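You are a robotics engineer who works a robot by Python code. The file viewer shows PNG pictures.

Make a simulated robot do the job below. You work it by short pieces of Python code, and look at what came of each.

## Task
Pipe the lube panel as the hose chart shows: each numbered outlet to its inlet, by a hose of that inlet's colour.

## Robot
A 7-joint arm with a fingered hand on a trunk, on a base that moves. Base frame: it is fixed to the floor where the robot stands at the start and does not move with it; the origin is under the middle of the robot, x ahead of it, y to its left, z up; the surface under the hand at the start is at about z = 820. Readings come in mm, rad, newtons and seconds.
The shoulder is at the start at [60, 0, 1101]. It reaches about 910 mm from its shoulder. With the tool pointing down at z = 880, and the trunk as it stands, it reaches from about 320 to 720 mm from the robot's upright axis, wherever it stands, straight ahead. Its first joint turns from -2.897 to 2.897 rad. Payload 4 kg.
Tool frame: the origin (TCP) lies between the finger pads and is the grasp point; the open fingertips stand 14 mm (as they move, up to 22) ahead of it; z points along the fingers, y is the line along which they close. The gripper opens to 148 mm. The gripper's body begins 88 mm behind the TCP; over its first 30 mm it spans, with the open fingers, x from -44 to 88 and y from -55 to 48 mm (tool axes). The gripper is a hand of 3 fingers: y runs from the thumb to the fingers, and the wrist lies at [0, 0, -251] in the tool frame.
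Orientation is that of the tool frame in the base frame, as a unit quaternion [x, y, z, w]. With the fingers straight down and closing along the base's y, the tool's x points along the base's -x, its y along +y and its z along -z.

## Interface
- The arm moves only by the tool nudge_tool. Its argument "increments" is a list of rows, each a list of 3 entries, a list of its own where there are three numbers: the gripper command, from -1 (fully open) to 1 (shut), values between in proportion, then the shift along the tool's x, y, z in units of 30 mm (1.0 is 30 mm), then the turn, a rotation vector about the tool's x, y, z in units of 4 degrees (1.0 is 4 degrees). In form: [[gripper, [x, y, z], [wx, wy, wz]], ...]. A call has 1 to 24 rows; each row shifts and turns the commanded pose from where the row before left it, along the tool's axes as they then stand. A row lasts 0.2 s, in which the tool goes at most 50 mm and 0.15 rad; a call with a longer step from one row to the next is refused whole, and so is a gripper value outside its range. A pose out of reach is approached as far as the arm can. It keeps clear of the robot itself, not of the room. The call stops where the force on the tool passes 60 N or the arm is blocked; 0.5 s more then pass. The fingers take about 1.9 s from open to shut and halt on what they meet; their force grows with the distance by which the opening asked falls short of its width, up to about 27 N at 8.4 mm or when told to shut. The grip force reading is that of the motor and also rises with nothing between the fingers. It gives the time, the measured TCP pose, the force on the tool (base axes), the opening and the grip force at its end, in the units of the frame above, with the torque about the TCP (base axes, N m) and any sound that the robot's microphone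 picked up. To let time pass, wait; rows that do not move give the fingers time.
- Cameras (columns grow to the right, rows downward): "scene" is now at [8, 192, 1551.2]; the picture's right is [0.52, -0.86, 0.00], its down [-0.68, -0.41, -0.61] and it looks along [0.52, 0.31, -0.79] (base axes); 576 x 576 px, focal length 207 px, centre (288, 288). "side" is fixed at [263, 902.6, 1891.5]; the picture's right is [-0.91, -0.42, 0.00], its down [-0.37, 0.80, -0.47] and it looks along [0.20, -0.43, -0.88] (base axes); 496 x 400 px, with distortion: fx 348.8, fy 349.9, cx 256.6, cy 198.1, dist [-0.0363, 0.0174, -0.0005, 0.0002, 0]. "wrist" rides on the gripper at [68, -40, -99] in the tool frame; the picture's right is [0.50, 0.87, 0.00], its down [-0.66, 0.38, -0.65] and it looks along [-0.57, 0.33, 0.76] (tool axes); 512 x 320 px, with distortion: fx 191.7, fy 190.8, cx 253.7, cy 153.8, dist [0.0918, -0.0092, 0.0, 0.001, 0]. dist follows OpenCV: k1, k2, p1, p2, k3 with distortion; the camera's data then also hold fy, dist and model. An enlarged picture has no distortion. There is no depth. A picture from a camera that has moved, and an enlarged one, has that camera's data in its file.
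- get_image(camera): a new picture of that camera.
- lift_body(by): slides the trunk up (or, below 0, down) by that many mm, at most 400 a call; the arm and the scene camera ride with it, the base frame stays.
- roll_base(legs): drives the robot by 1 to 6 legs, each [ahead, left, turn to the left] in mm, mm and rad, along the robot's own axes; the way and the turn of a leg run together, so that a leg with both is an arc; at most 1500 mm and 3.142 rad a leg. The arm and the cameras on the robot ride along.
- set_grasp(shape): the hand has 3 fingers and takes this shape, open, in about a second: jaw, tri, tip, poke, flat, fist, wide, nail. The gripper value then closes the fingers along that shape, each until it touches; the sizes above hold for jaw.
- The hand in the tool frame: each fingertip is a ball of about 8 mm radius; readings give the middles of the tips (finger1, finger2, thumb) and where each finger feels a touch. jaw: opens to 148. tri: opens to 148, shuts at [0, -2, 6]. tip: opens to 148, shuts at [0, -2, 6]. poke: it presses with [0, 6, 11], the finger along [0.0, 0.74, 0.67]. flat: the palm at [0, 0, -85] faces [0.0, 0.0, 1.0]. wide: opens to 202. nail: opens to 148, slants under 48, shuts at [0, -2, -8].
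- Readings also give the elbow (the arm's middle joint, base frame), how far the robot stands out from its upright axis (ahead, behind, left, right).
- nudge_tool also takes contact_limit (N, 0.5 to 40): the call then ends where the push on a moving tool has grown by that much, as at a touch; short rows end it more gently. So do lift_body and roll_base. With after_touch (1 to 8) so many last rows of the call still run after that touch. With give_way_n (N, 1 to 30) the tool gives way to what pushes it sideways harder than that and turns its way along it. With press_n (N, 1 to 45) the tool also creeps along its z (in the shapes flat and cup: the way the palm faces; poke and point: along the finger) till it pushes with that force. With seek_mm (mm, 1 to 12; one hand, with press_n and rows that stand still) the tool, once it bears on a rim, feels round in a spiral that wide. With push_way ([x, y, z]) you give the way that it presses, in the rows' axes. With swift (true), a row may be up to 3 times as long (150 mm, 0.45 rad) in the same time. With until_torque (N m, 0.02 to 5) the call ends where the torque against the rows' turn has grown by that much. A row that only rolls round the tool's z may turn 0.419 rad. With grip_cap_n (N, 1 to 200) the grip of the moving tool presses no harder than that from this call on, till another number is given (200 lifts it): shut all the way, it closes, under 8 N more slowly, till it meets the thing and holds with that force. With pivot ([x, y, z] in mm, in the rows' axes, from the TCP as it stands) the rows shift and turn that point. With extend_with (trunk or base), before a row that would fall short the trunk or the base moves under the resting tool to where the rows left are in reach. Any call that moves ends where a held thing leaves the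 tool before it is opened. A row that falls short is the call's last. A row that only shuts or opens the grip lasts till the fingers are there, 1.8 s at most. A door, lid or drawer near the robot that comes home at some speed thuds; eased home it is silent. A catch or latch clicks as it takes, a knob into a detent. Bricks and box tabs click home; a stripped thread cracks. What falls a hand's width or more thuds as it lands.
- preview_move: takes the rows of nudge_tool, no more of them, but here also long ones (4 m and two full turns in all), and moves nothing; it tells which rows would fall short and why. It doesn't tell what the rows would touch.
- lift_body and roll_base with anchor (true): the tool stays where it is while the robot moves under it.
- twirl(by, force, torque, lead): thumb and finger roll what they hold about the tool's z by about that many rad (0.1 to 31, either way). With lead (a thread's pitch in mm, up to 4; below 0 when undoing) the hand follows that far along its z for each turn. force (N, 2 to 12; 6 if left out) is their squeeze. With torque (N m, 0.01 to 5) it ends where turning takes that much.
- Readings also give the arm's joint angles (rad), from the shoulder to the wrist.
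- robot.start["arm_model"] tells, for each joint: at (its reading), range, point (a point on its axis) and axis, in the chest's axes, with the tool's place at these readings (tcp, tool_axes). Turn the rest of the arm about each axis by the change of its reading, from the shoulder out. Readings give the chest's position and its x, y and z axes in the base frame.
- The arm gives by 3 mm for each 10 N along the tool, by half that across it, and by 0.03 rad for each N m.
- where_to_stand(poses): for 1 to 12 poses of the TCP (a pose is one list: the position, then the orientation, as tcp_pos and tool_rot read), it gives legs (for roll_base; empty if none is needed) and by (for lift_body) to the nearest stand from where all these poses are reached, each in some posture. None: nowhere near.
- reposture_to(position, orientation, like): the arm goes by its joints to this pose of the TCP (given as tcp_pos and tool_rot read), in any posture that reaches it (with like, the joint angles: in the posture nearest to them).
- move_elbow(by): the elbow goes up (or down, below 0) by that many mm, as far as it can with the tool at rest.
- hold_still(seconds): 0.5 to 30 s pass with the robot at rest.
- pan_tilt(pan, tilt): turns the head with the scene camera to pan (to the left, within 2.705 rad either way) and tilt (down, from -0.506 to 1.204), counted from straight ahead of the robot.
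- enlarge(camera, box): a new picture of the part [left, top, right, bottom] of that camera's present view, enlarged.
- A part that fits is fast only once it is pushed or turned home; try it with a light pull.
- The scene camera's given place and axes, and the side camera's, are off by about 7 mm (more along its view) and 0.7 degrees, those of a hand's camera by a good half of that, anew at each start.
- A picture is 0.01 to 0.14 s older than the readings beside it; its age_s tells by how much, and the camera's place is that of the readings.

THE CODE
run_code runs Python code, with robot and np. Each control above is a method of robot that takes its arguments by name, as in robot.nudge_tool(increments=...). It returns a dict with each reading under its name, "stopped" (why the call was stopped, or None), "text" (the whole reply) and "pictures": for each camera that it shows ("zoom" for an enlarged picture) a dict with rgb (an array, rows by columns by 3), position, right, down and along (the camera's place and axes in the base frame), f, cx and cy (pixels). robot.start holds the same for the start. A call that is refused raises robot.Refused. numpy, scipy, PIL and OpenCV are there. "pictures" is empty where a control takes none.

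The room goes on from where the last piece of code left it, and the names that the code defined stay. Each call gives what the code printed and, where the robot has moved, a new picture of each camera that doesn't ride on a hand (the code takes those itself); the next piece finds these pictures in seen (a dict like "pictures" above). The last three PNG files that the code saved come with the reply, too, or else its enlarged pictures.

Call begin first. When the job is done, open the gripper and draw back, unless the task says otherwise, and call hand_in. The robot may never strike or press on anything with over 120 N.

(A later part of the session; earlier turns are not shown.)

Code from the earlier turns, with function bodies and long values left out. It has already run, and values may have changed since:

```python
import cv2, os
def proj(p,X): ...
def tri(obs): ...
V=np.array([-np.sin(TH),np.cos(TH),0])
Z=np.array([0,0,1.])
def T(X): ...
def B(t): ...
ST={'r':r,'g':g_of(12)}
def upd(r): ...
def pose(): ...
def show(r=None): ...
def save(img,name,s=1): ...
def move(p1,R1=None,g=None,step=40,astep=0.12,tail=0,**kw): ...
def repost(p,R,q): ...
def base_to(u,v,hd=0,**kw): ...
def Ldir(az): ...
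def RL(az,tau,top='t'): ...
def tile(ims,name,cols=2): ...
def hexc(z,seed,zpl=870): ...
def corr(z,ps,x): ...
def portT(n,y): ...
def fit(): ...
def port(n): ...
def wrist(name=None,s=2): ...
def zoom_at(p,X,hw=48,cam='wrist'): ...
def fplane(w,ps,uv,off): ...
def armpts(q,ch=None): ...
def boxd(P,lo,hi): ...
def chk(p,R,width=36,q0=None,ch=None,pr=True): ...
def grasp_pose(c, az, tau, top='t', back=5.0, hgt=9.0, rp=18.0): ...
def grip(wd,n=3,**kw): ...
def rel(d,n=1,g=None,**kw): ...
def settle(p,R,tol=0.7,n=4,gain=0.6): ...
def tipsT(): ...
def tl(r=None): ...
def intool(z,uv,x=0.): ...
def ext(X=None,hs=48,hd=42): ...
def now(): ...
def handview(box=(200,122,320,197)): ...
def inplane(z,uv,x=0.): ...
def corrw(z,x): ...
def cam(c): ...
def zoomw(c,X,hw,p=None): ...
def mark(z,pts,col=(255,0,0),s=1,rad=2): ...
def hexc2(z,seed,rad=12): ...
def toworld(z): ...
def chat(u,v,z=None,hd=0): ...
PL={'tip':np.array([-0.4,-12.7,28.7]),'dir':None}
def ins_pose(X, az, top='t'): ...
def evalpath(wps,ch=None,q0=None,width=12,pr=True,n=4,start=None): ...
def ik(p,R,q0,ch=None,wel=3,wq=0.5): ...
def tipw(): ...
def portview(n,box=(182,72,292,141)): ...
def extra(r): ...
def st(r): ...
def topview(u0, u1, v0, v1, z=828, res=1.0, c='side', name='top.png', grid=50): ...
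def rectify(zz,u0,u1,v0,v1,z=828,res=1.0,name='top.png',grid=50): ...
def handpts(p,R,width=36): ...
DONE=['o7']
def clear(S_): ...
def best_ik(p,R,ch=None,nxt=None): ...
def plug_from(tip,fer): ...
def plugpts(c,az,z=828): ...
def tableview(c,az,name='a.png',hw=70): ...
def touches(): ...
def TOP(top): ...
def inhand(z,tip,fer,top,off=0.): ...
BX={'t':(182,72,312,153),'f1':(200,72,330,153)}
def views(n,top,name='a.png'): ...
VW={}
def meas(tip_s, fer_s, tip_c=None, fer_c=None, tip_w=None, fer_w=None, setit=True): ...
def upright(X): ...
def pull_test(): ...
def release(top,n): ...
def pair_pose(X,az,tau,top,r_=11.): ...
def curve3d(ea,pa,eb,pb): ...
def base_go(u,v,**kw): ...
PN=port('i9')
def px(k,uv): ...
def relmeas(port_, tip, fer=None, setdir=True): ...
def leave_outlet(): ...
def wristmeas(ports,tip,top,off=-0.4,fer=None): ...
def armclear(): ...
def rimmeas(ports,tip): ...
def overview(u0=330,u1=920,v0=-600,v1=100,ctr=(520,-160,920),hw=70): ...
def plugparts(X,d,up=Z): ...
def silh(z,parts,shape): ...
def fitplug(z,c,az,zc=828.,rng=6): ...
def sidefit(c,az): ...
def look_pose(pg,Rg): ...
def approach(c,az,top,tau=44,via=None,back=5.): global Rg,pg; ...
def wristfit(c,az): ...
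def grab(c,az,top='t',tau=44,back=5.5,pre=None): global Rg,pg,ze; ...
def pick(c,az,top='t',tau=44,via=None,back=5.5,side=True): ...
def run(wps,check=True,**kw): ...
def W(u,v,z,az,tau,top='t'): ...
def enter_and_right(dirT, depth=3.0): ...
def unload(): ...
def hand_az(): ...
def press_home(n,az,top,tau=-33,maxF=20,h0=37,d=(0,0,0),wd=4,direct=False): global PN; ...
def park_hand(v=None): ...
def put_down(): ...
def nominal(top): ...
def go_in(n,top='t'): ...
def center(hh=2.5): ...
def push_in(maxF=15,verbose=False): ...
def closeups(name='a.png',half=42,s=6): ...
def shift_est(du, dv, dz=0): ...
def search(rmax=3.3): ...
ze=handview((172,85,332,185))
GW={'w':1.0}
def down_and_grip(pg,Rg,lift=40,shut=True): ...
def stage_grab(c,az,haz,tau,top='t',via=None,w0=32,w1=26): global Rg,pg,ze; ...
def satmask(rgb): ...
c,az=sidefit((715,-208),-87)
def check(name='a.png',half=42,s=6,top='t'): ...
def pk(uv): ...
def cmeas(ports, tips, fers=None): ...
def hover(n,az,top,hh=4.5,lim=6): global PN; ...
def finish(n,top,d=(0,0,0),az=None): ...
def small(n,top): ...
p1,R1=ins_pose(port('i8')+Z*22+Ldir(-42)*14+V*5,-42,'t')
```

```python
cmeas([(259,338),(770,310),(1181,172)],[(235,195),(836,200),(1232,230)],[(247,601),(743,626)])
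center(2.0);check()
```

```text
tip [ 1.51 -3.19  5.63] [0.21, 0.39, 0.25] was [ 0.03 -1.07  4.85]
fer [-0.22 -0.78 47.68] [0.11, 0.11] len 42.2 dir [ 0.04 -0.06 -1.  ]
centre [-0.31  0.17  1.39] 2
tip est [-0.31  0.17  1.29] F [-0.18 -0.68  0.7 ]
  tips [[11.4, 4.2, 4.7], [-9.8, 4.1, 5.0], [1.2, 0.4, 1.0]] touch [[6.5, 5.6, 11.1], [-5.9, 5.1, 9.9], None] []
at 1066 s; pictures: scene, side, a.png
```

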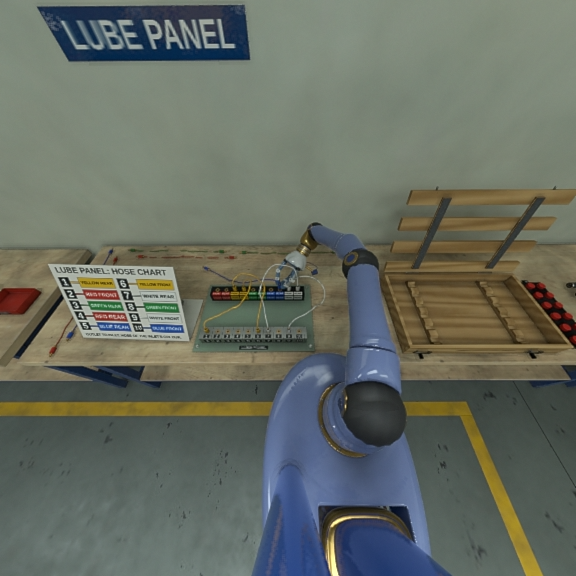

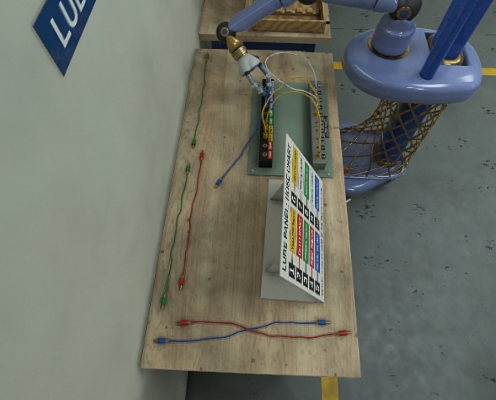

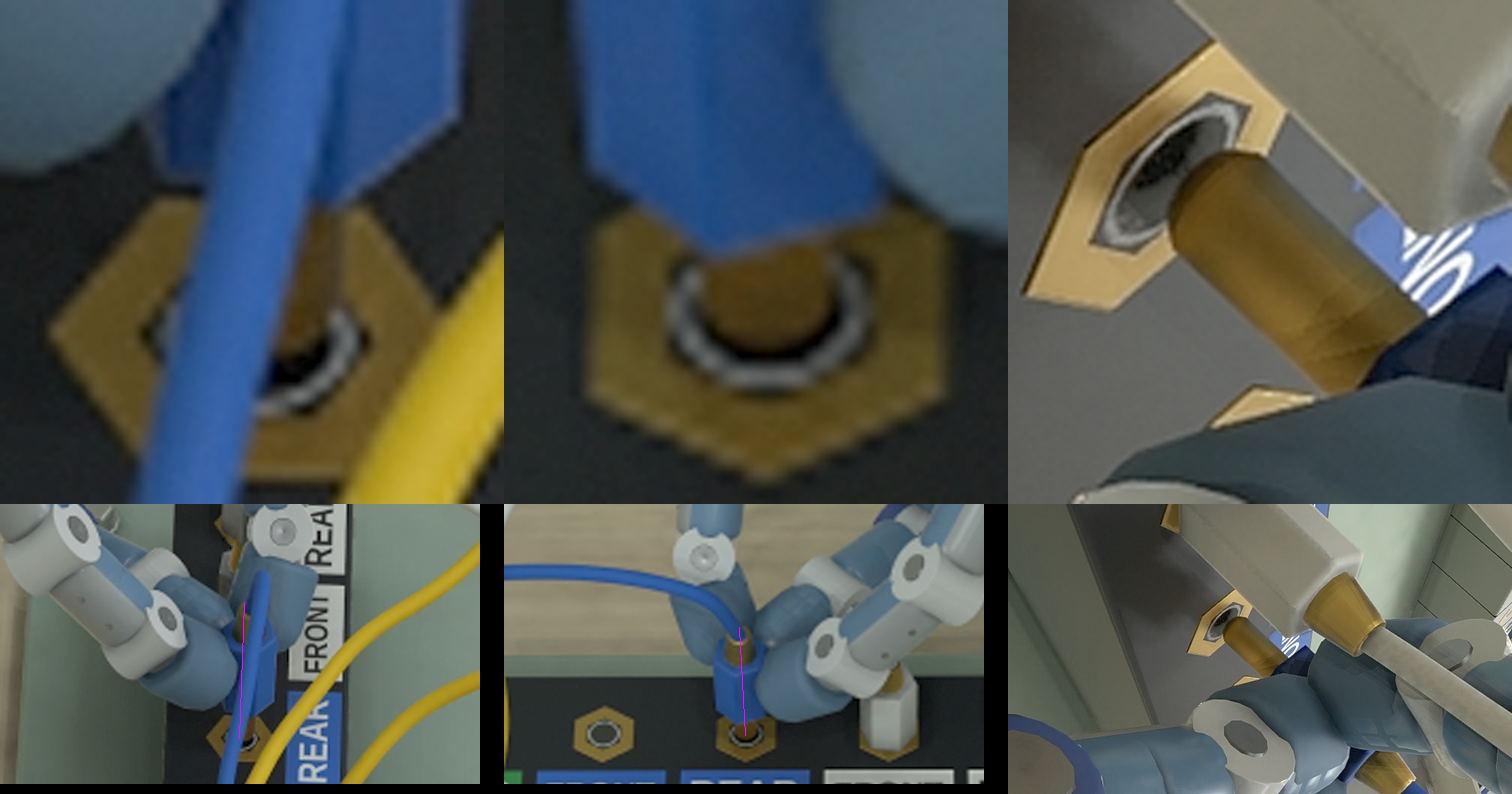

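```python
shift_est(-0.2,0)
finish('i8','t',az=-42)
```

```text
heard snap at [  0.87   0.   -13.97] [-0.78 -0.32 15.8 ]
snap -0.1:-0.4 -0.3:0.4 -0.9:-0.3 -1.2:1.3 -2.6:1.9 -3.0:2.8 -4.8:3.4 -7.2:3.7 -7.3:3.5 -6.8:4.7 -8.7:8.0 -9.1:9.1 -9.6:9.1 -11.2:12.9 -10.4:14.6 -12.7:13.4 -14.0:15.8 [  0.87   0.   -13.97] [-0.78 -0.32 15.8 ]
pull [-0.96  0.29 -4.5 ] rose 0.3 True None
released i8 [ 0.17  0.15 -0.6 ] None
i8 snap ['o7', 'i10', 'i9', 'o9', 'i4', 'o1', 'i3', 'o6', 'i8'] {'wall': 95, 'plugs': 99}
at 1081 s; pictures: scene, side, a.png
```

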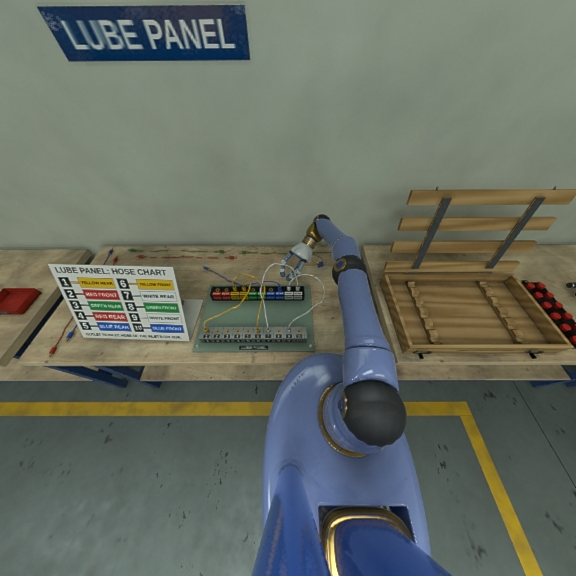

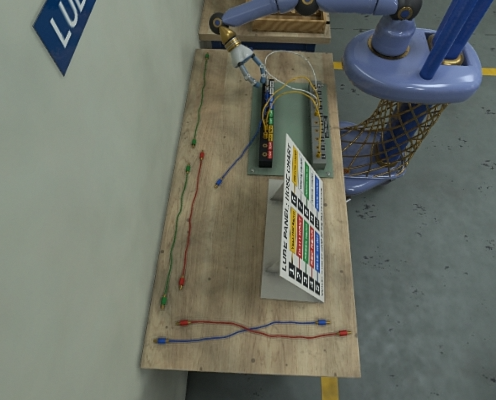

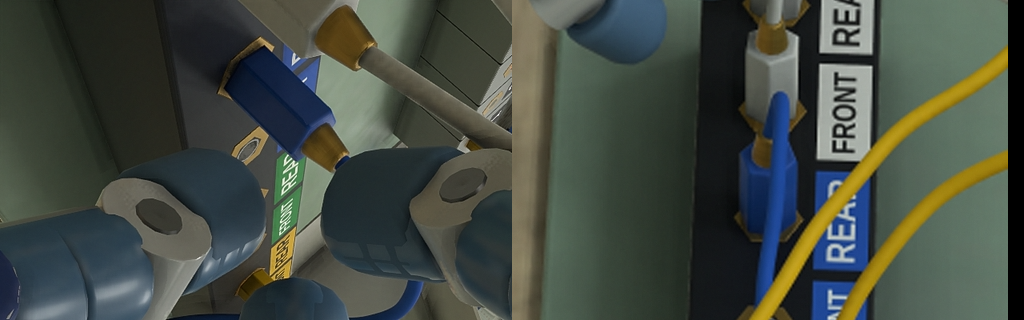

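```python
v=T(port('i8'))[1]
run([W(665,v-40,1000,-55,-15),W(650,v-70,1180,-80,5),W(470,-400,1230,-130,0)])
base_go(58,-200)
overview(330,920,-450,250)
```

```text
t 1087.2 T [ 469.27 -399.17 1230.7 ] F(T) [-0.34 -0.29  0.2 ] w 13.5 ff 0.1 stop None q [0.182, -0.028, 0.3, 1.728, 0.002, 1.436, -0.749]
base (array([  33.07, -442.  , 1149.5 ]), np.float64(0.0004282138309942147)) None [200.7, -398.4, 0.391]
base (array([  31.76, -200.84, 1149.9 ]), np.float64(0.007914507439957174)) None [105.8, -171.2, 0.395]
base (array([  56.94, -199.37, 1150.  ]), np.float64(0.007914507439957174)) None [130.5, -161.1, 0.39]
at 1092 s; pictures: scene, side, a.png
```

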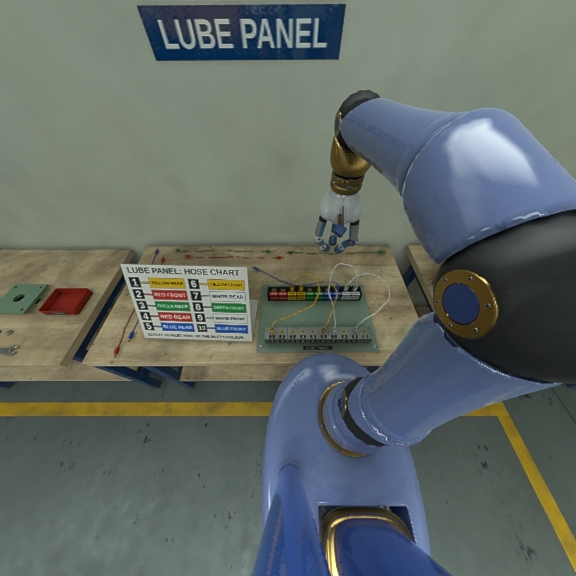

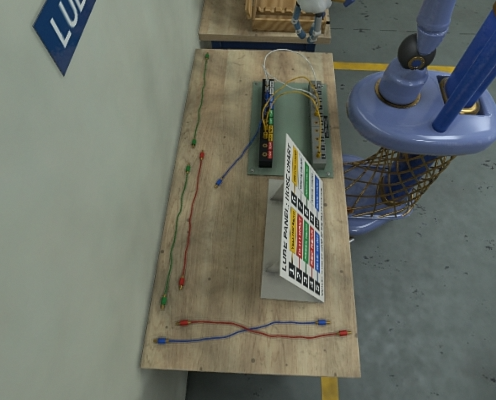

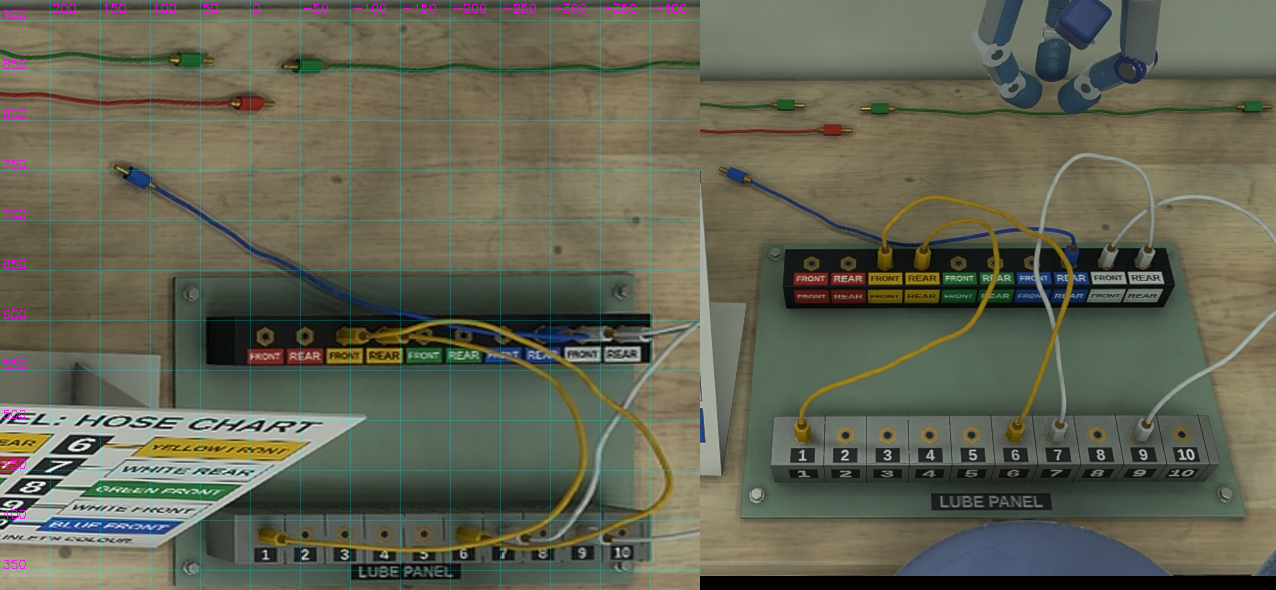

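```python
pick((742,113),63,'t',via=(620,-20,1220),tau=44,side=True)
```

```text
side fit [742.28 113.88] 62.7 q 0.59
[741. 111. 970.] [-0.28  0.92  0.    1.32  1.09  0.61  1.48] m 0.88 e 0.2 {}
[741. 111. 840.] [-0.28  1.19 -0.    1.24  1.36  0.54  1.17] m 0.87 e 0.3 {'h_table': 0}
t 1099.9 T [756.07  86.55 877.8 ] F(T) [ 0.29 -0.34 -0.5 ] w 40.1 ff 0.2 stop None q [-0.108, 1.14, 0.211, 1.237, 1.012, 0.492, 1.349]
{'plugs': 99}
wrist fit [742.17 114.63] 63.6 q 0.71 shift [-0.11  0.75]
down [-0.06  0.63 -1.17] [0.03 0.85 1.3 ] [[751.9, 108.3, 820.3], [730.7, 119.3, 819.4], None] tips z [828.58 828.68 848.03]
held: w 6.2 ff 20.0 [[10.0, 4.5, 5.4], [-10.8, 5.2, 3.7], [0.2, -0.9, 2.8]] [[6.5, 6.4, 9.5], [-6.2, 5.7, 9.7], [0.8, 2.5, 6.5]] None
at 1115 s; pictures: scene, side, a.png
```

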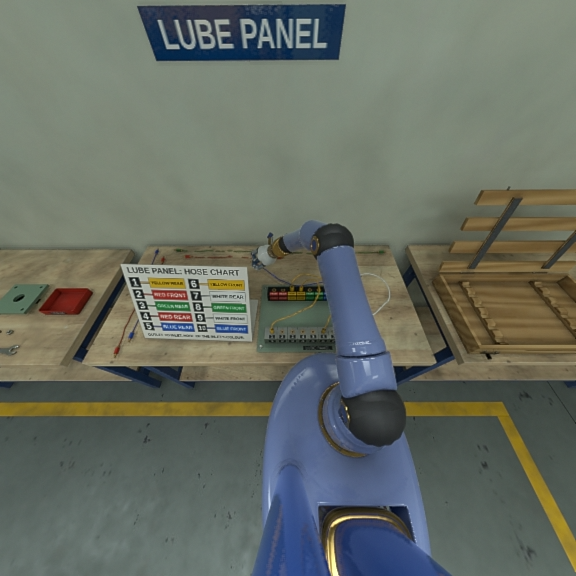

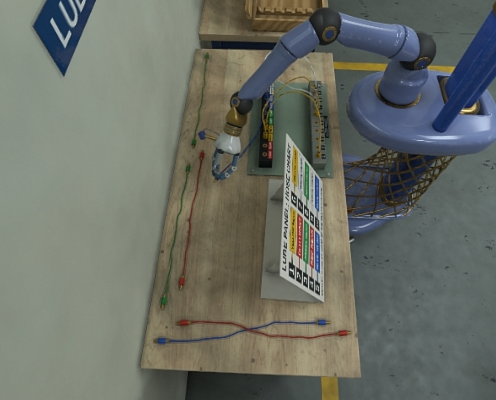

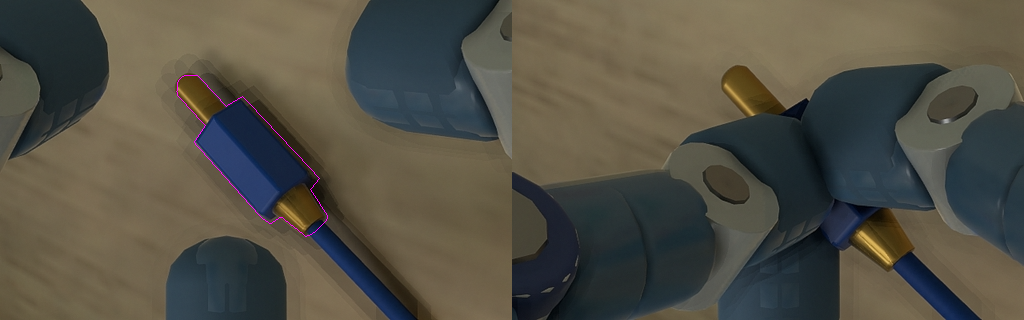

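```python
PL['tip'],PL['dir']=inhand(ze,(220,75),(390,260),'t',off=-0.4)
v=T(port('o5'))[1];print(v)
wps=[W(715,60,950,65,35),W(660,-30,1060,80,15),W(560,-100,1140,120,-5),W(440,v+20,1140,165,-20)]
evalpath(wps,width=0)
```

```text
tip [ -0.4  -10.89  26.91] len 43.4 angle 43.4
-136.51990359708591
[715.  60. 950.] [-0.24  0.88 -0.    1.4   0.85  0.64  1.6 ] m 1.01 e 0.2 {}
[ 660.  -30. 1060.] [-0.2   0.64 -0.    1.34  0.28  1.08  1.82] m 0.93 e 0.1 {}
[ 560. -100. 1140.] [-0.26  0.29  0.    1.62 -0.09  1.21  1.35] m 0.80 e 0.1 {}
[ 440. -117. 1140.] [-0.39 -0.24  0.02  2.27 -0.28  0.85  0.83] m 0.30 e 0.0 {}
at 1115 s; pictures: none, as the robot has not moved
```

```python
run(wps);tl()
base_go(-10,v-390,anchor=True);upd(robot.pan_tilt(pan=0.5,tilt=0.95));tl()
wps=[W(385,v,1030,180,-35),ins_pose(port('o5')+Z*40,180,'t')]
evalpath(wps,width=0)
run(wps);hover('o5',180,'t')
```

```text
t 1122.6 T [ 439.42 -114.8  1140.  ] F(T) [ 0.29 -0.34  0.5 ] w 7.3 ff 26.8 stop None q [-0.559, -0.241, -0.112, 2.267, -0.332, 0.874, 0.899]
  tips [[9.7, 6.6, 4.5], [-11.0, 4.1, 4.6], [-0.2, 1.9, 0.4]] touch [[5.0, 8.6, 9.6], [-7.0, 6.0, 11.2], [-0.3, 2.9, 6.2]] []
base (array([  33.71, -200.57, 1148.4 ]), np.float64(0.013207594433932714)) None [105.8, -173.2, 0.391]
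base (array([  -8.66, -521.59, 1149.8 ]), np.float64(0.3984105320486371)) None [193.1, -486.4, 0.402]
  tips [[9.7, 6.6, 4.5], [-11.9, 2.8, 3.8], [0.3, 2.8, -0.3]] touch [[5.3, 8.2, 9.8], [-7.6, 6.8, 11.1], [-0.6, 2.7, 6.3]] []
[ 385. -137. 1030.] [-1.11  0.44 -0.01  1.92 -0.91  0.7   1.8 ] m 0.64 e 0.0 {}
[ 382. -136.  938.] [-1.2   0.69 -0.    2.01 -1.49  0.75  2.52] m 0.48 e 0.1 {}
STOP stopped in row 6: the held thing left the tool; the commanded pose is now the measured one
t 1133.9 T [ 399.81 -127.83 1060.2 ] F(T) [ 0.12 -0.48  0.5 ] w 1.4 ff 26.6 stop stopped in row 6: the held thing left the tool; the commanded pose is now the measured one q [-1.025, 0.438, 0.044, 1.77, -0.714, 0.822, 1.611]
Traceback (most recent call last):
  File "code118", line 5, in <module>
    run(wps);hover('o5',180,'t')
    ~~~^^^^^
  File "code69", line 11, in run
    if r['stopped'] or np.linalg.norm(e_[0])>12 or np.linalg.norm(r['ft_force'])>5: show();raise RuntimeError('off path %s'%(e_,))
                                                                                           ^^^^^^^^^^^^^^^^^^^^^^^^^^^^^^^^^^^^^^^
RuntimeError: off path (array([14.8,  8.7, 30.2]), np.float64(5.8))
at 1134 s; pictures: scene, side
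```

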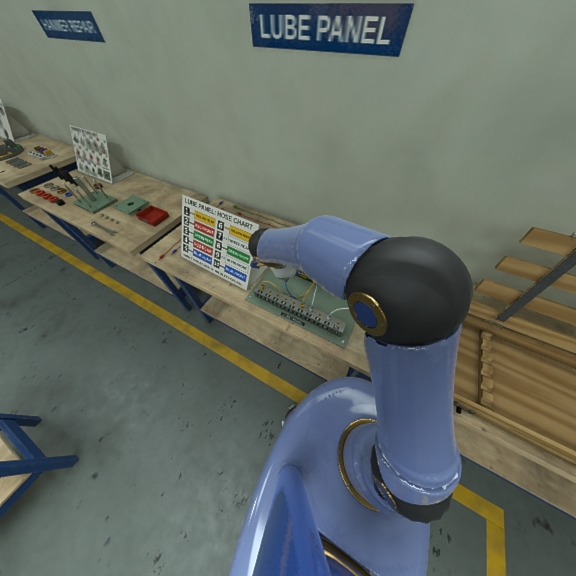

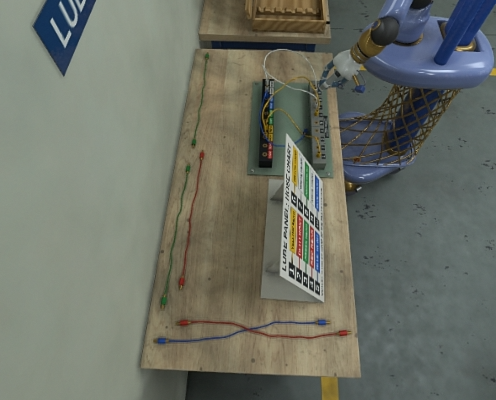

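```python
print(ST['r']['text'][:1500]); print(GW)
grip(20,1)
move(B([370,-260,1170]),RL(-170,-15),step=35)
overview(330,700,-420,120,ctr=(480,-140,880),hw=50)
```

```text
time: 1133.9
tcp_pos: [418.3, 34.9, 1060.2]
tool_rot: [0.565, 0.781, 0.218, 0.153]
ft_force: [0.3, -0.4, 0.5]
moment: [-0.01, -0.01, -0.01]
grip_width: 1.4
finger_force: 26.6
shape: tri
fingertips: [[7.5, 4.1, 4.7], [-9.4, -1.0, 4.8], [-0.7, 3.3, 0.9]]
joint angles: [-1.025, 0.438, 0.044, 1.77, -0.714, 0.822, 1.611]
elbow: [271.7, -289.6, 1436.8]
joints allow a turn about the tool's z of: [2.443, -4.887]
trunk travel left (down, up): [-585.0, 5.0]
robot x, y, heading: [193.1, -486.3, 0.402]
stands out: [435.0, 338.0, 492.0, 315.0]
chest position: [191.3, -485.3, 1149.8]
chest axes: [[0.9212, 0.389, 0.0002], [-0.389, 0.9212, -0.0003], [-0.0002, 0.0002, 1.0]]
head pan, tilt: [0.497, 0.948]
heard: thud
stopped in row 6: the held thing left the tool; the commanded pose is now the measured one
{'w': None}
at 1136 s; pictures: scene, side, a.png
```

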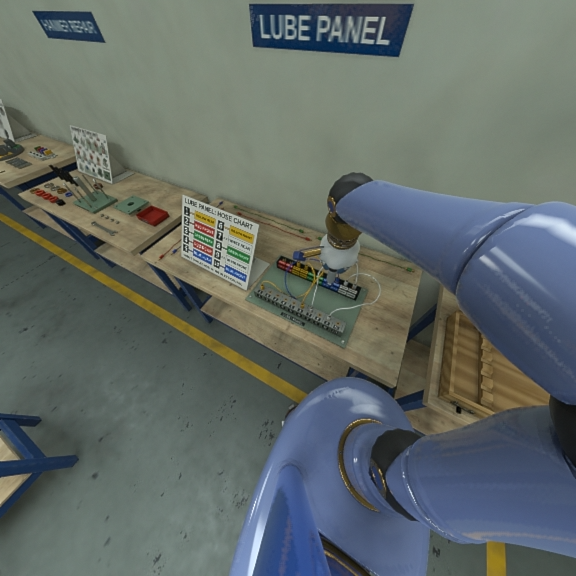

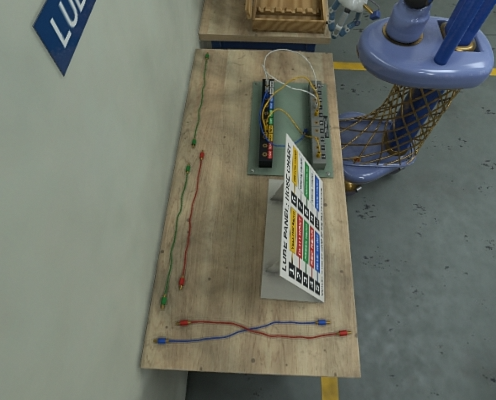

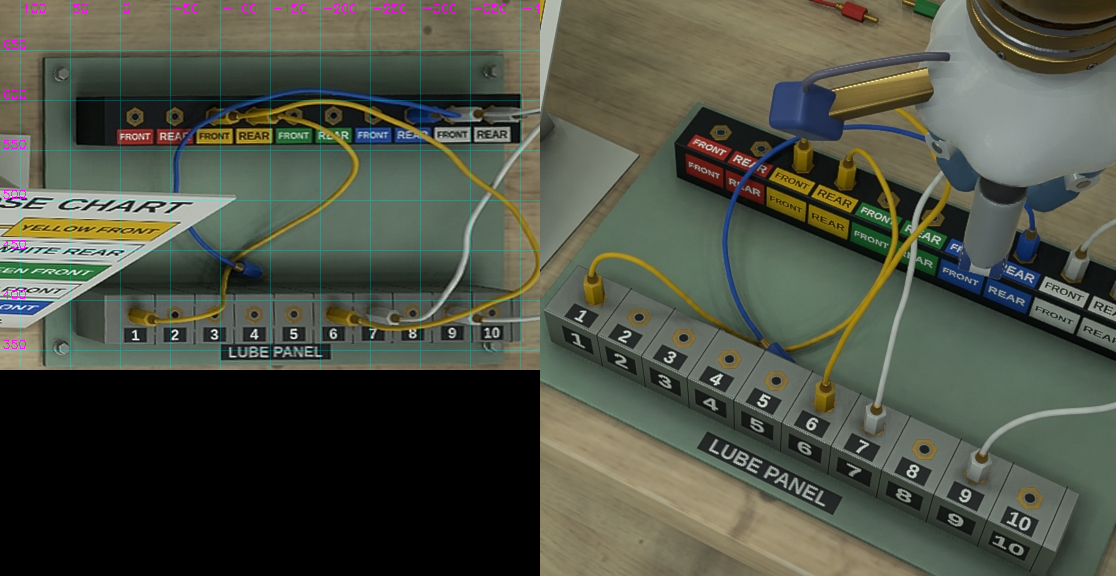

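```python
park_hand();base_go(20,-300);upd(robot.pan_tilt(pan=0.2,tilt=1.0));now()
e1=zoomw('scene',B([500,-120,880]),36);e2=zoomw('side',B([500,-140,880]),48)
tile([e1,e2['rgb']],'a.png')
print(e1['rgb'].shape,e2['rgb'].shape)
```

```text
base (array([  21.31, -301.07, 1148.9 ]), np.float64(0.03127965446743907)) None [133.6, -268.8, 0.392]
(576, 576, 3) (394, 496, 3)
at 1142 s; pictures: scene, side, a.png
```

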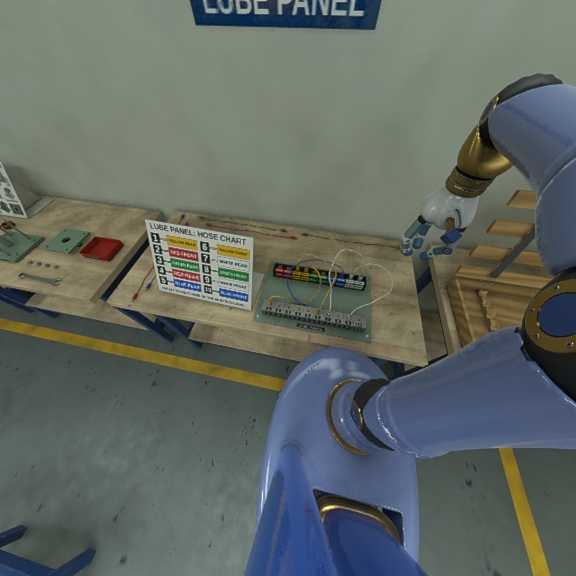

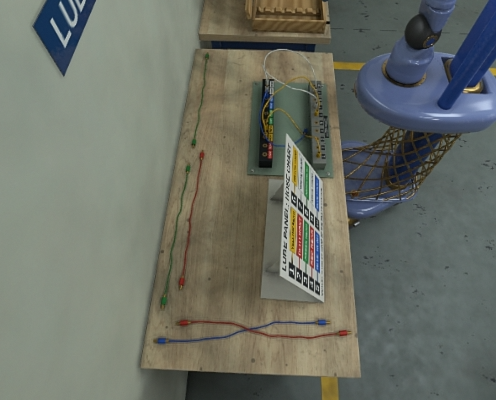

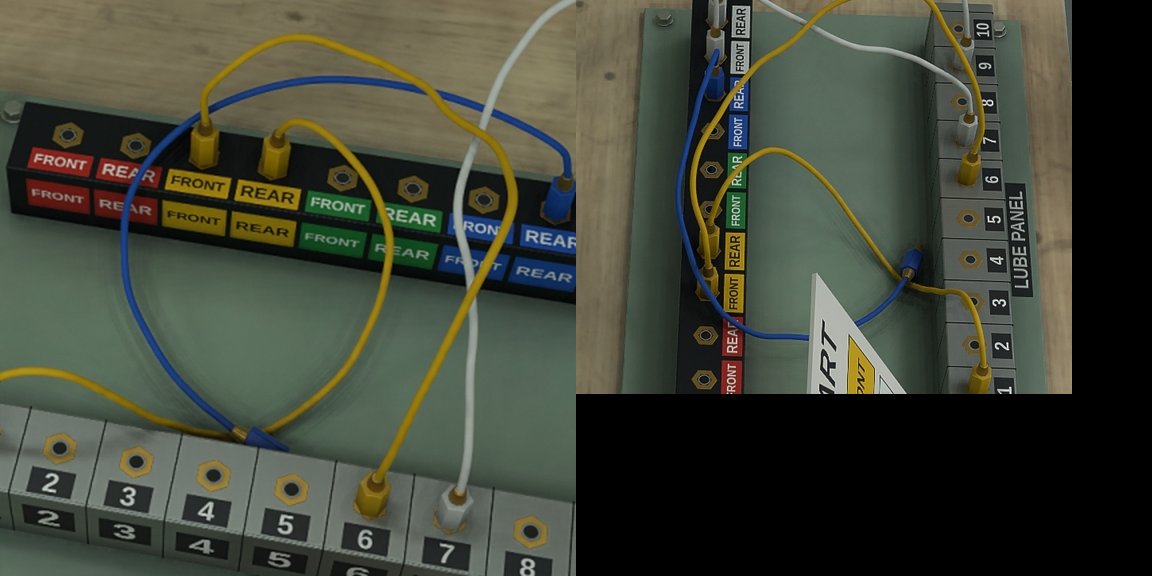

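```python
for nm,a,b in[('fer',(232,431),(329,283)),('hex',(266,439),(336,264))]:
    X,e=tri([(e1,a),(e2,b)]);print(nm,T(X),e)
z1=zoomw('side',B([440,-95,840]),14);z2=zoomw('scene',B([440,-95,840]),14)
tile([z1['rgb'],z2['rgb']],'a.png')
```

```text
fer [ 437.6  -102.33  837.67] [1.23, 1.23]
hex [ 433.46 -119.35  840.69] [2.77, 2.77]
at 1142 s; pictures: a.png
```

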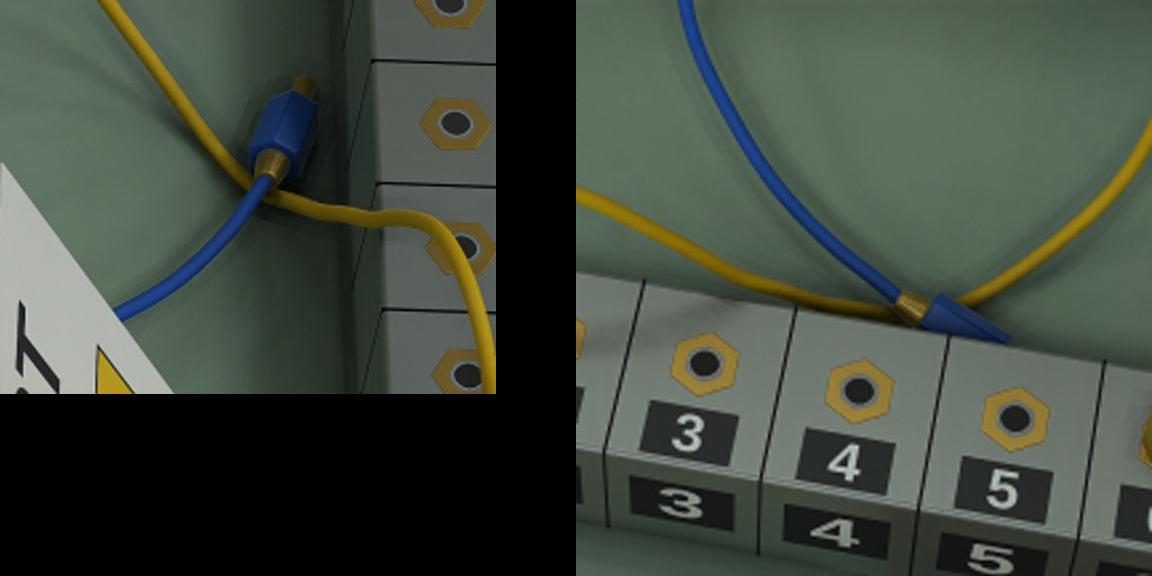

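```python
pa=[(205,413),(175,385),(150,348),(132,305),(125,255),(130,200),(150,158),(190,123),(250,92),(330,79),(400,85),(470,103),(530,128),(565,155)]
pb=[(329,283),(310,305),(283,323),(258,333),(232,338),(200,337),(170,328),(143,305),(118,265),(106,225),(103,190),(107,150),(118,110),(130,75),(139,53)]
curve3d(e1,pa,e2,pb)
print('yellow i3-o6')
curve3d(e1,[(205,95),(240,55),(300,37),(370,55),(440,95),(490,140),(512,200),(490,270),(440,360),(400,440)],e2,[(132,265),(122,225),(117,185),(125,140),(150,95),(190,55),(235,25),(265,2),(320,0),(360,20),(390,65),(404,110),(403,140)])
print('yellow i4-o1')
curve3d(e1,[(300,121),(350,155),(380,205),(388,260),(370,330),(330,390),(280,425),(200,433),(130,410),(60,378),(10,372)],e2,[(135,215),(145,190),(170,162),(200,150),(235,168),(270,215),(305,262),(330,287),(365,292),(390,297),(403,325),(407,360)])
```

```text
(205, 413) [[445.0, -88.0, 840.0], [454.0, -87.0, 824.0]]
(175, 385) [[452.0, -70.0, 851.0]]
(150, 348) [[445.0, -57.0, 894.0], [470.0, -54.0, 854.0]]
(132, 305) [[494.0, -40.0, 854.0]]
(125, 255) [[520.0, -30.0, 861.0]]
(130, 200) [[549.0, -27.0, 872.0]]
(150, 158) [[569.0, -34.0, 884.0]]
(190, 123) [[587.0, -52.0, 896.0]]
(250, 92) [[602.0, -81.0, 911.0]]
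(330, 79) [[606.0, -122.0, 927.0]]
(400, 85) [[601.0, -158.0, 936.0]]
(470, 103) [[592.0, -194.0, 941.0]]
(530, 128) [[586.0, -225.0, 936.0], [585.0, -225.0, 938.0]]
(565, 155) [[586.0, -246.0, 919.0]]
yellow i3-o6
(205, 95) [[587.0, -60.0, 922.0], [439.0, -78.0, 1099.0]]
(240, 55) [[594.0, -75.0, 948.0], [453.0, -89.0, 1110.0]]
(300, 37) [[593.0, -104.0, 970.0], [472.0, -110.0, 1103.0]]
(370, 55) [[577.0, -140.0, 982.0], [493.0, -138.0, 1076.0]]
(440, 95) [[550.0, -174.0, 991.0], [548.0, -174.0, 993.0], [505.0, -170.0, 1043.0]]
(490, 140) [[547.0, -201.0, 967.0], [503.0, -195.0, 1020.0]]
(512, 200) [[579.0, -227.0, 885.0], [485.0, -210.0, 1006.0]]
(490, 270) [[599.0, -231.0, 791.0], [446.0, -204.0, 1006.0]]
(440, 360) [[585.0, -216.0, 706.0], [414.0, -190.0, 979.0]]
(400, 440) [[394.0, -181.0, 939.0]]
yellow i4-o1
(300, 121) [[573.0, -111.0, 929.0], [548.0, -112.0, 960.0]]
(350, 155) [[561.0, -138.0, 922.0]]
(380, 205) [[577.0, -159.0, 864.0], [542.0, -158.0, 911.0]]
(388, 260) [[522.0, -167.0, 893.0]]
(370, 330) [[497.0, -164.0, 865.0]]
(330, 390) [[472.0, -149.0, 839.0]]
(280, 425) [[452.0, -127.0, 828.0]]
(200, 433) [[429.0, -88.0, 848.0]]
(130, 410) [[413.0, -54.0, 888.0]]
(60, 378) [[405.0, -23.0, 921.0]]
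(10, 372) [[400.0, -0.0, 927.0]]
at 1142 s; pictures: none, as the robot has not moved
```

```python
base_go(58,-330);upd(robot.pan_tilt(pan=0.2,tilt=1.0))
p0,R0=W(462,-61,856,127,0)
ph=p0+Z*300;qg=best_ik(ph,R0);print(qg)
wps=[(p0+Z*100,R0),(p0,R0),W(475,-45,915,115,0),W(520,-10,950,75,0),W(590,5,960,30,0),W(660,-10,930,-5,0),W(695,-20,850,-20,0)]
evalpath(wps,None,qg,40,start=(ph,R0))
```

```text
base (array([  56.33, -328.89, 1149.8 ]), np.float64(-0.06657178228901243)) None [180.2, -277.6, 0.392]
[-0.68  0.24 -0.02  1.63  0.01  1.27  1.58]
[462. -61. 956.] [-0.66  0.51 -0.    1.91  0.    0.72  1.59] m 0.65 e 0.0 {}
[462. -61. 856.] [-0.66  0.74 -0.    1.92  0.    0.49  1.59] m 0.64 e 0.1 {'h_oblock': 10, 'h_plate': 14}
[475. -45. 915.] [-0.68  0.64 -0.    1.85  0.    0.66  1.8 ] m 0.66 e 0.1 {}
[520. -10. 950.] [-0.68  0.7  -0.    1.58  0.    0.86  2.5 ] m 0.50 e 0.1 {}
[590.   5. 960.] [-0.87  0.91 -0.46  1.23  0.41  1.09  3.  ] m 0.01 e 0.2 {}
[660. -10. 930.] [-1.1   1.49 -1.53  1.23  1.56  1.52  3.  ] m 0.01 e 50.8 {}
[695. -20. 850.] [-1.02  1.44 -1.22  1.34  1.57  1.19  3.  ] m 0.01 e 97.0 {}
at 1144 s; pictures: scene, side
```

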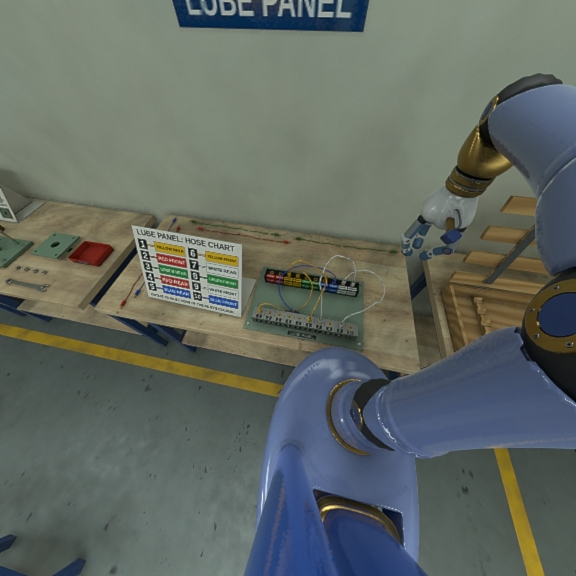

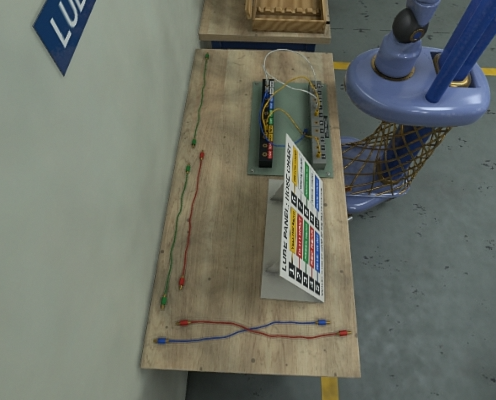

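```python
p0,R0=W(475,-51,859,302,0)
ph=p0+Z*300;qg=best_ik(ph,R0);print(qg)
wps=[(p0+Z*100,R0),(p0,R0),W(485,-40,915,290,0),W(530,-5,950,250,0),W(595,0,960,205,0),W(655,-15,930,175,0),W(690,-25,850,160,0)]
q,m,e=evalpath(wps,None,qg,36,start=(ph,R0))
if e<2:
    grip(38,1);repost(ph,R0,qg);move(p0+Z*100,R0,step=25);r=move(p0+Z*32,R0,step=12);now();show()
    z=toworld(handview((150,70,370,210)));s_=zoomw('side',p0,20);c_=zoomw('scene',p0,20)
    tile([z,s_['rgb'],c_['rgb']],'a.png',3)
```

```text
[-0.65  0.29  0.02  1.55 -0.    1.3  -1.46]
[475. -51. 959.] [-0.66  0.54 -0.    1.85  0.    0.75 -1.47] m 0.72 e 0.0 {}
[475. -51. 859.] [-0.66  0.76  0.    1.85 -0.    0.53 -1.47] m 0.70 e 0.1 {'h_oblock': 8}
[485. -40. 915.] [-0.67  0.66 -0.    1.8   0.    0.68 -1.25] m 0.72 e 0.1 {}
[530.  -5. 950.] [-0.67  0.73 -0.    1.53  0.    0.88 -0.56] m 0.83 e 0.1 {}
[595.   0. 960.] [-0.61  0.87 -0.    1.22  0.    1.05  0.17] m 0.96 e 0.2 {}
[655. -15. 930.] [-0.53  1.07 -0.    0.93  0.    1.14  0.62] m 0.86 e 0.3 {'h_chart': 15}
[690. -25. 850.] [-0.49  1.33 -0.    0.65  0.    1.16  0.84] m 0.61 e 0.8 {}
t 1150.6 T [475.79 -49.98 890.6 ] F(T) [-0.5  0.1  0.9] w 38.6 ff 0.0 stop None q [-0.658, 0.684, 0.007, 1.855, -0.017, 0.602, -1.456]
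at 1151 s; pictures: scene, side, a.png
```

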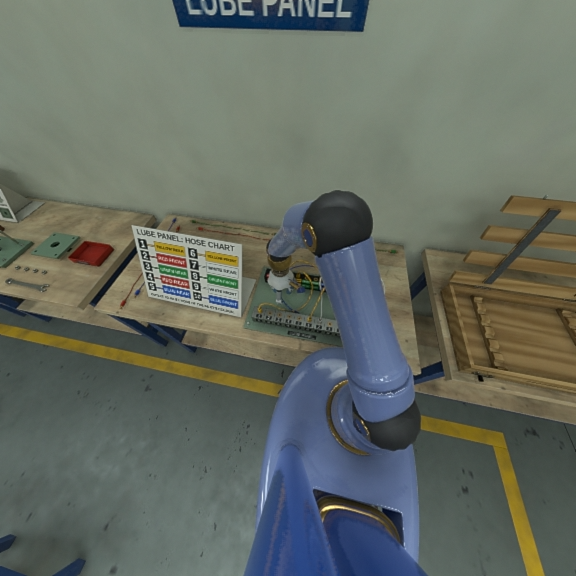

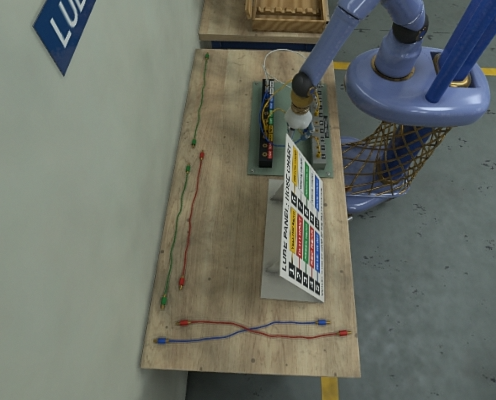

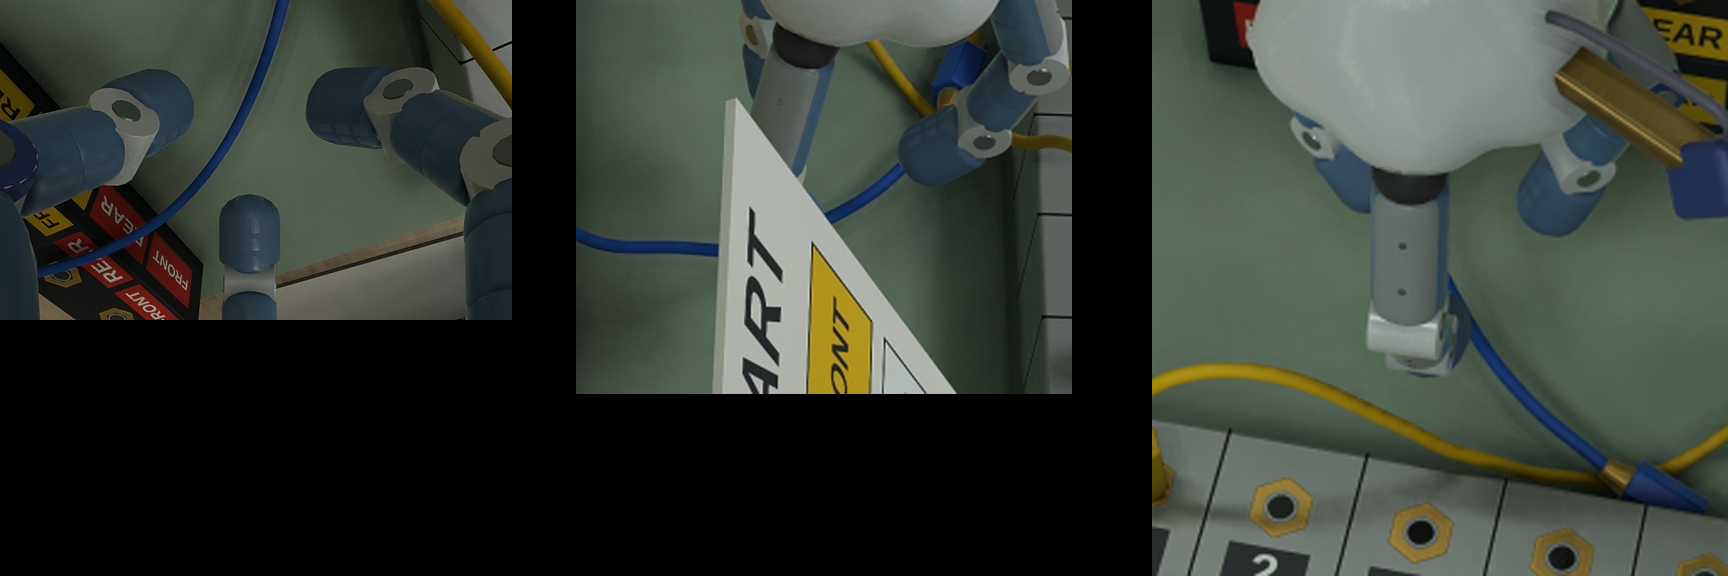

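```python
pw=[(283,0),(272,40),(258,85),(238,130),(212,168),(180,200),(145,228),(100,253),(45,270)]
curve3d(z,pw,e2,pb)
curve3d(z,pw,e1,pa)
print(proj(z,[B([475,-51,h_]) for h_ in(840,850,860)]))
```

```text
(283, 0) [[453.0, -72.0, 849.0]]
(272, 40) [[462.0, -63.0, 850.0]]
(258, 85) [[472.0, -52.0, 853.0]]
(238, 130) [[484.0, -42.0, 859.0]]
(212, 168) [[500.0, -33.0, 861.0]]
(180, 200) [[517.0, -28.0, 865.0]]
(145, 228) [[535.0, -25.0, 869.0]]
(100, 253) [[554.0, -26.0, 875.0]]
(45, 270) [[570.0, -35.0, 884.0]]
(283, 0) [[453.0, -72.0, 847.0], [432.0, -164.0, 1128.0]]
(272, 40) [[461.0, -62.0, 850.0], [422.0, -178.0, 1137.0]]
(258, 85) [[472.0, -52.0, 855.0], [408.0, -195.0, 1146.0]]
(238, 130) [[484.0, -43.0, 861.0]]
(212, 168) [[498.0, -37.0, 867.0]]
(180, 200) [[515.0, -31.0, 870.0]]
(145, 228) [[531.0, -29.0, 875.0]]
(100, 253) [[550.0, -29.0, 879.0]]
(45, 270) [[571.0, -34.0, 883.0]]
[[250.04  73.12]
 [250.33  86.44]
 [250.64 101.13]]
at 1151 s; pictures: none, as the robot has not moved
```

```python
p0,R0=W(473,-50,859.5,312,0)
move(p0+Z*25,R0,step=8,astep=.05);r=move(p0,R0,step=5,contact_limit=4);print(settle(p0,R0,tol=.8))
grip(20,2);za=handview((182,90,332,184))
r=grip(None,3,grip_cap_n=9);r=grip(None,4);show();tl();zb=handview((182,90,332,184));tile([za,zb],'a.png')
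```

```text
(array([-0.5, -0. , -0.1]), np.float64(0.3))
t 1158.0 T [472.67 -50.2  859.4 ] F(T) [ 0.33 -0.25  0.2 ] w 0.1 ff 8.9 stop None q [-0.632, 0.75, 0.051, 1.859, -0.079, 0.534, -1.571]
  tips [[3.6, 3.2, 7.0], [-4.7, 3.6, 8.9], [-0.7, -4.1, 7.1]] touch None []
at 1158 s; pictures: scene, side, a.png
```

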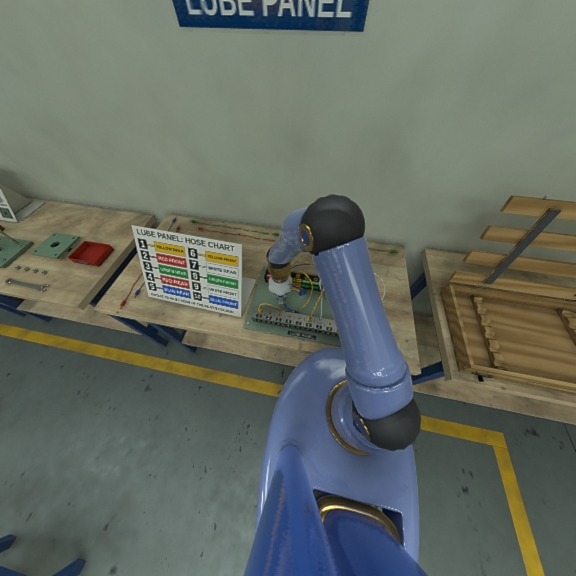

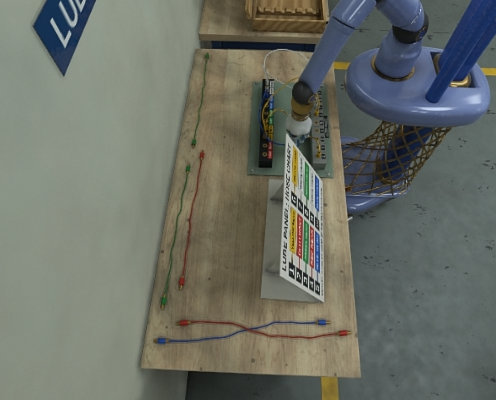

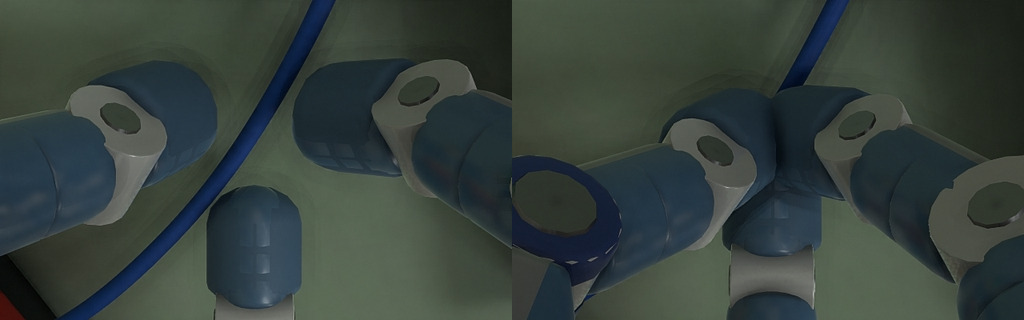

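```python
r=rel(Z*15,3);tl();zb=handview((150,70,370,210));s_=zoomw('side',p0,20);c_=zoomw('scene',p0,20)
tile([zb,s_['rgb'],c_['rgb']],'a.png',3)
```

```text
tips [[3.6, 3.2, 7.0], [-4.7, 3.6, 8.9], [-0.7, -4.1, 7.1]] touch None []
at 1159 s; pictures: scene, side, a.png
```

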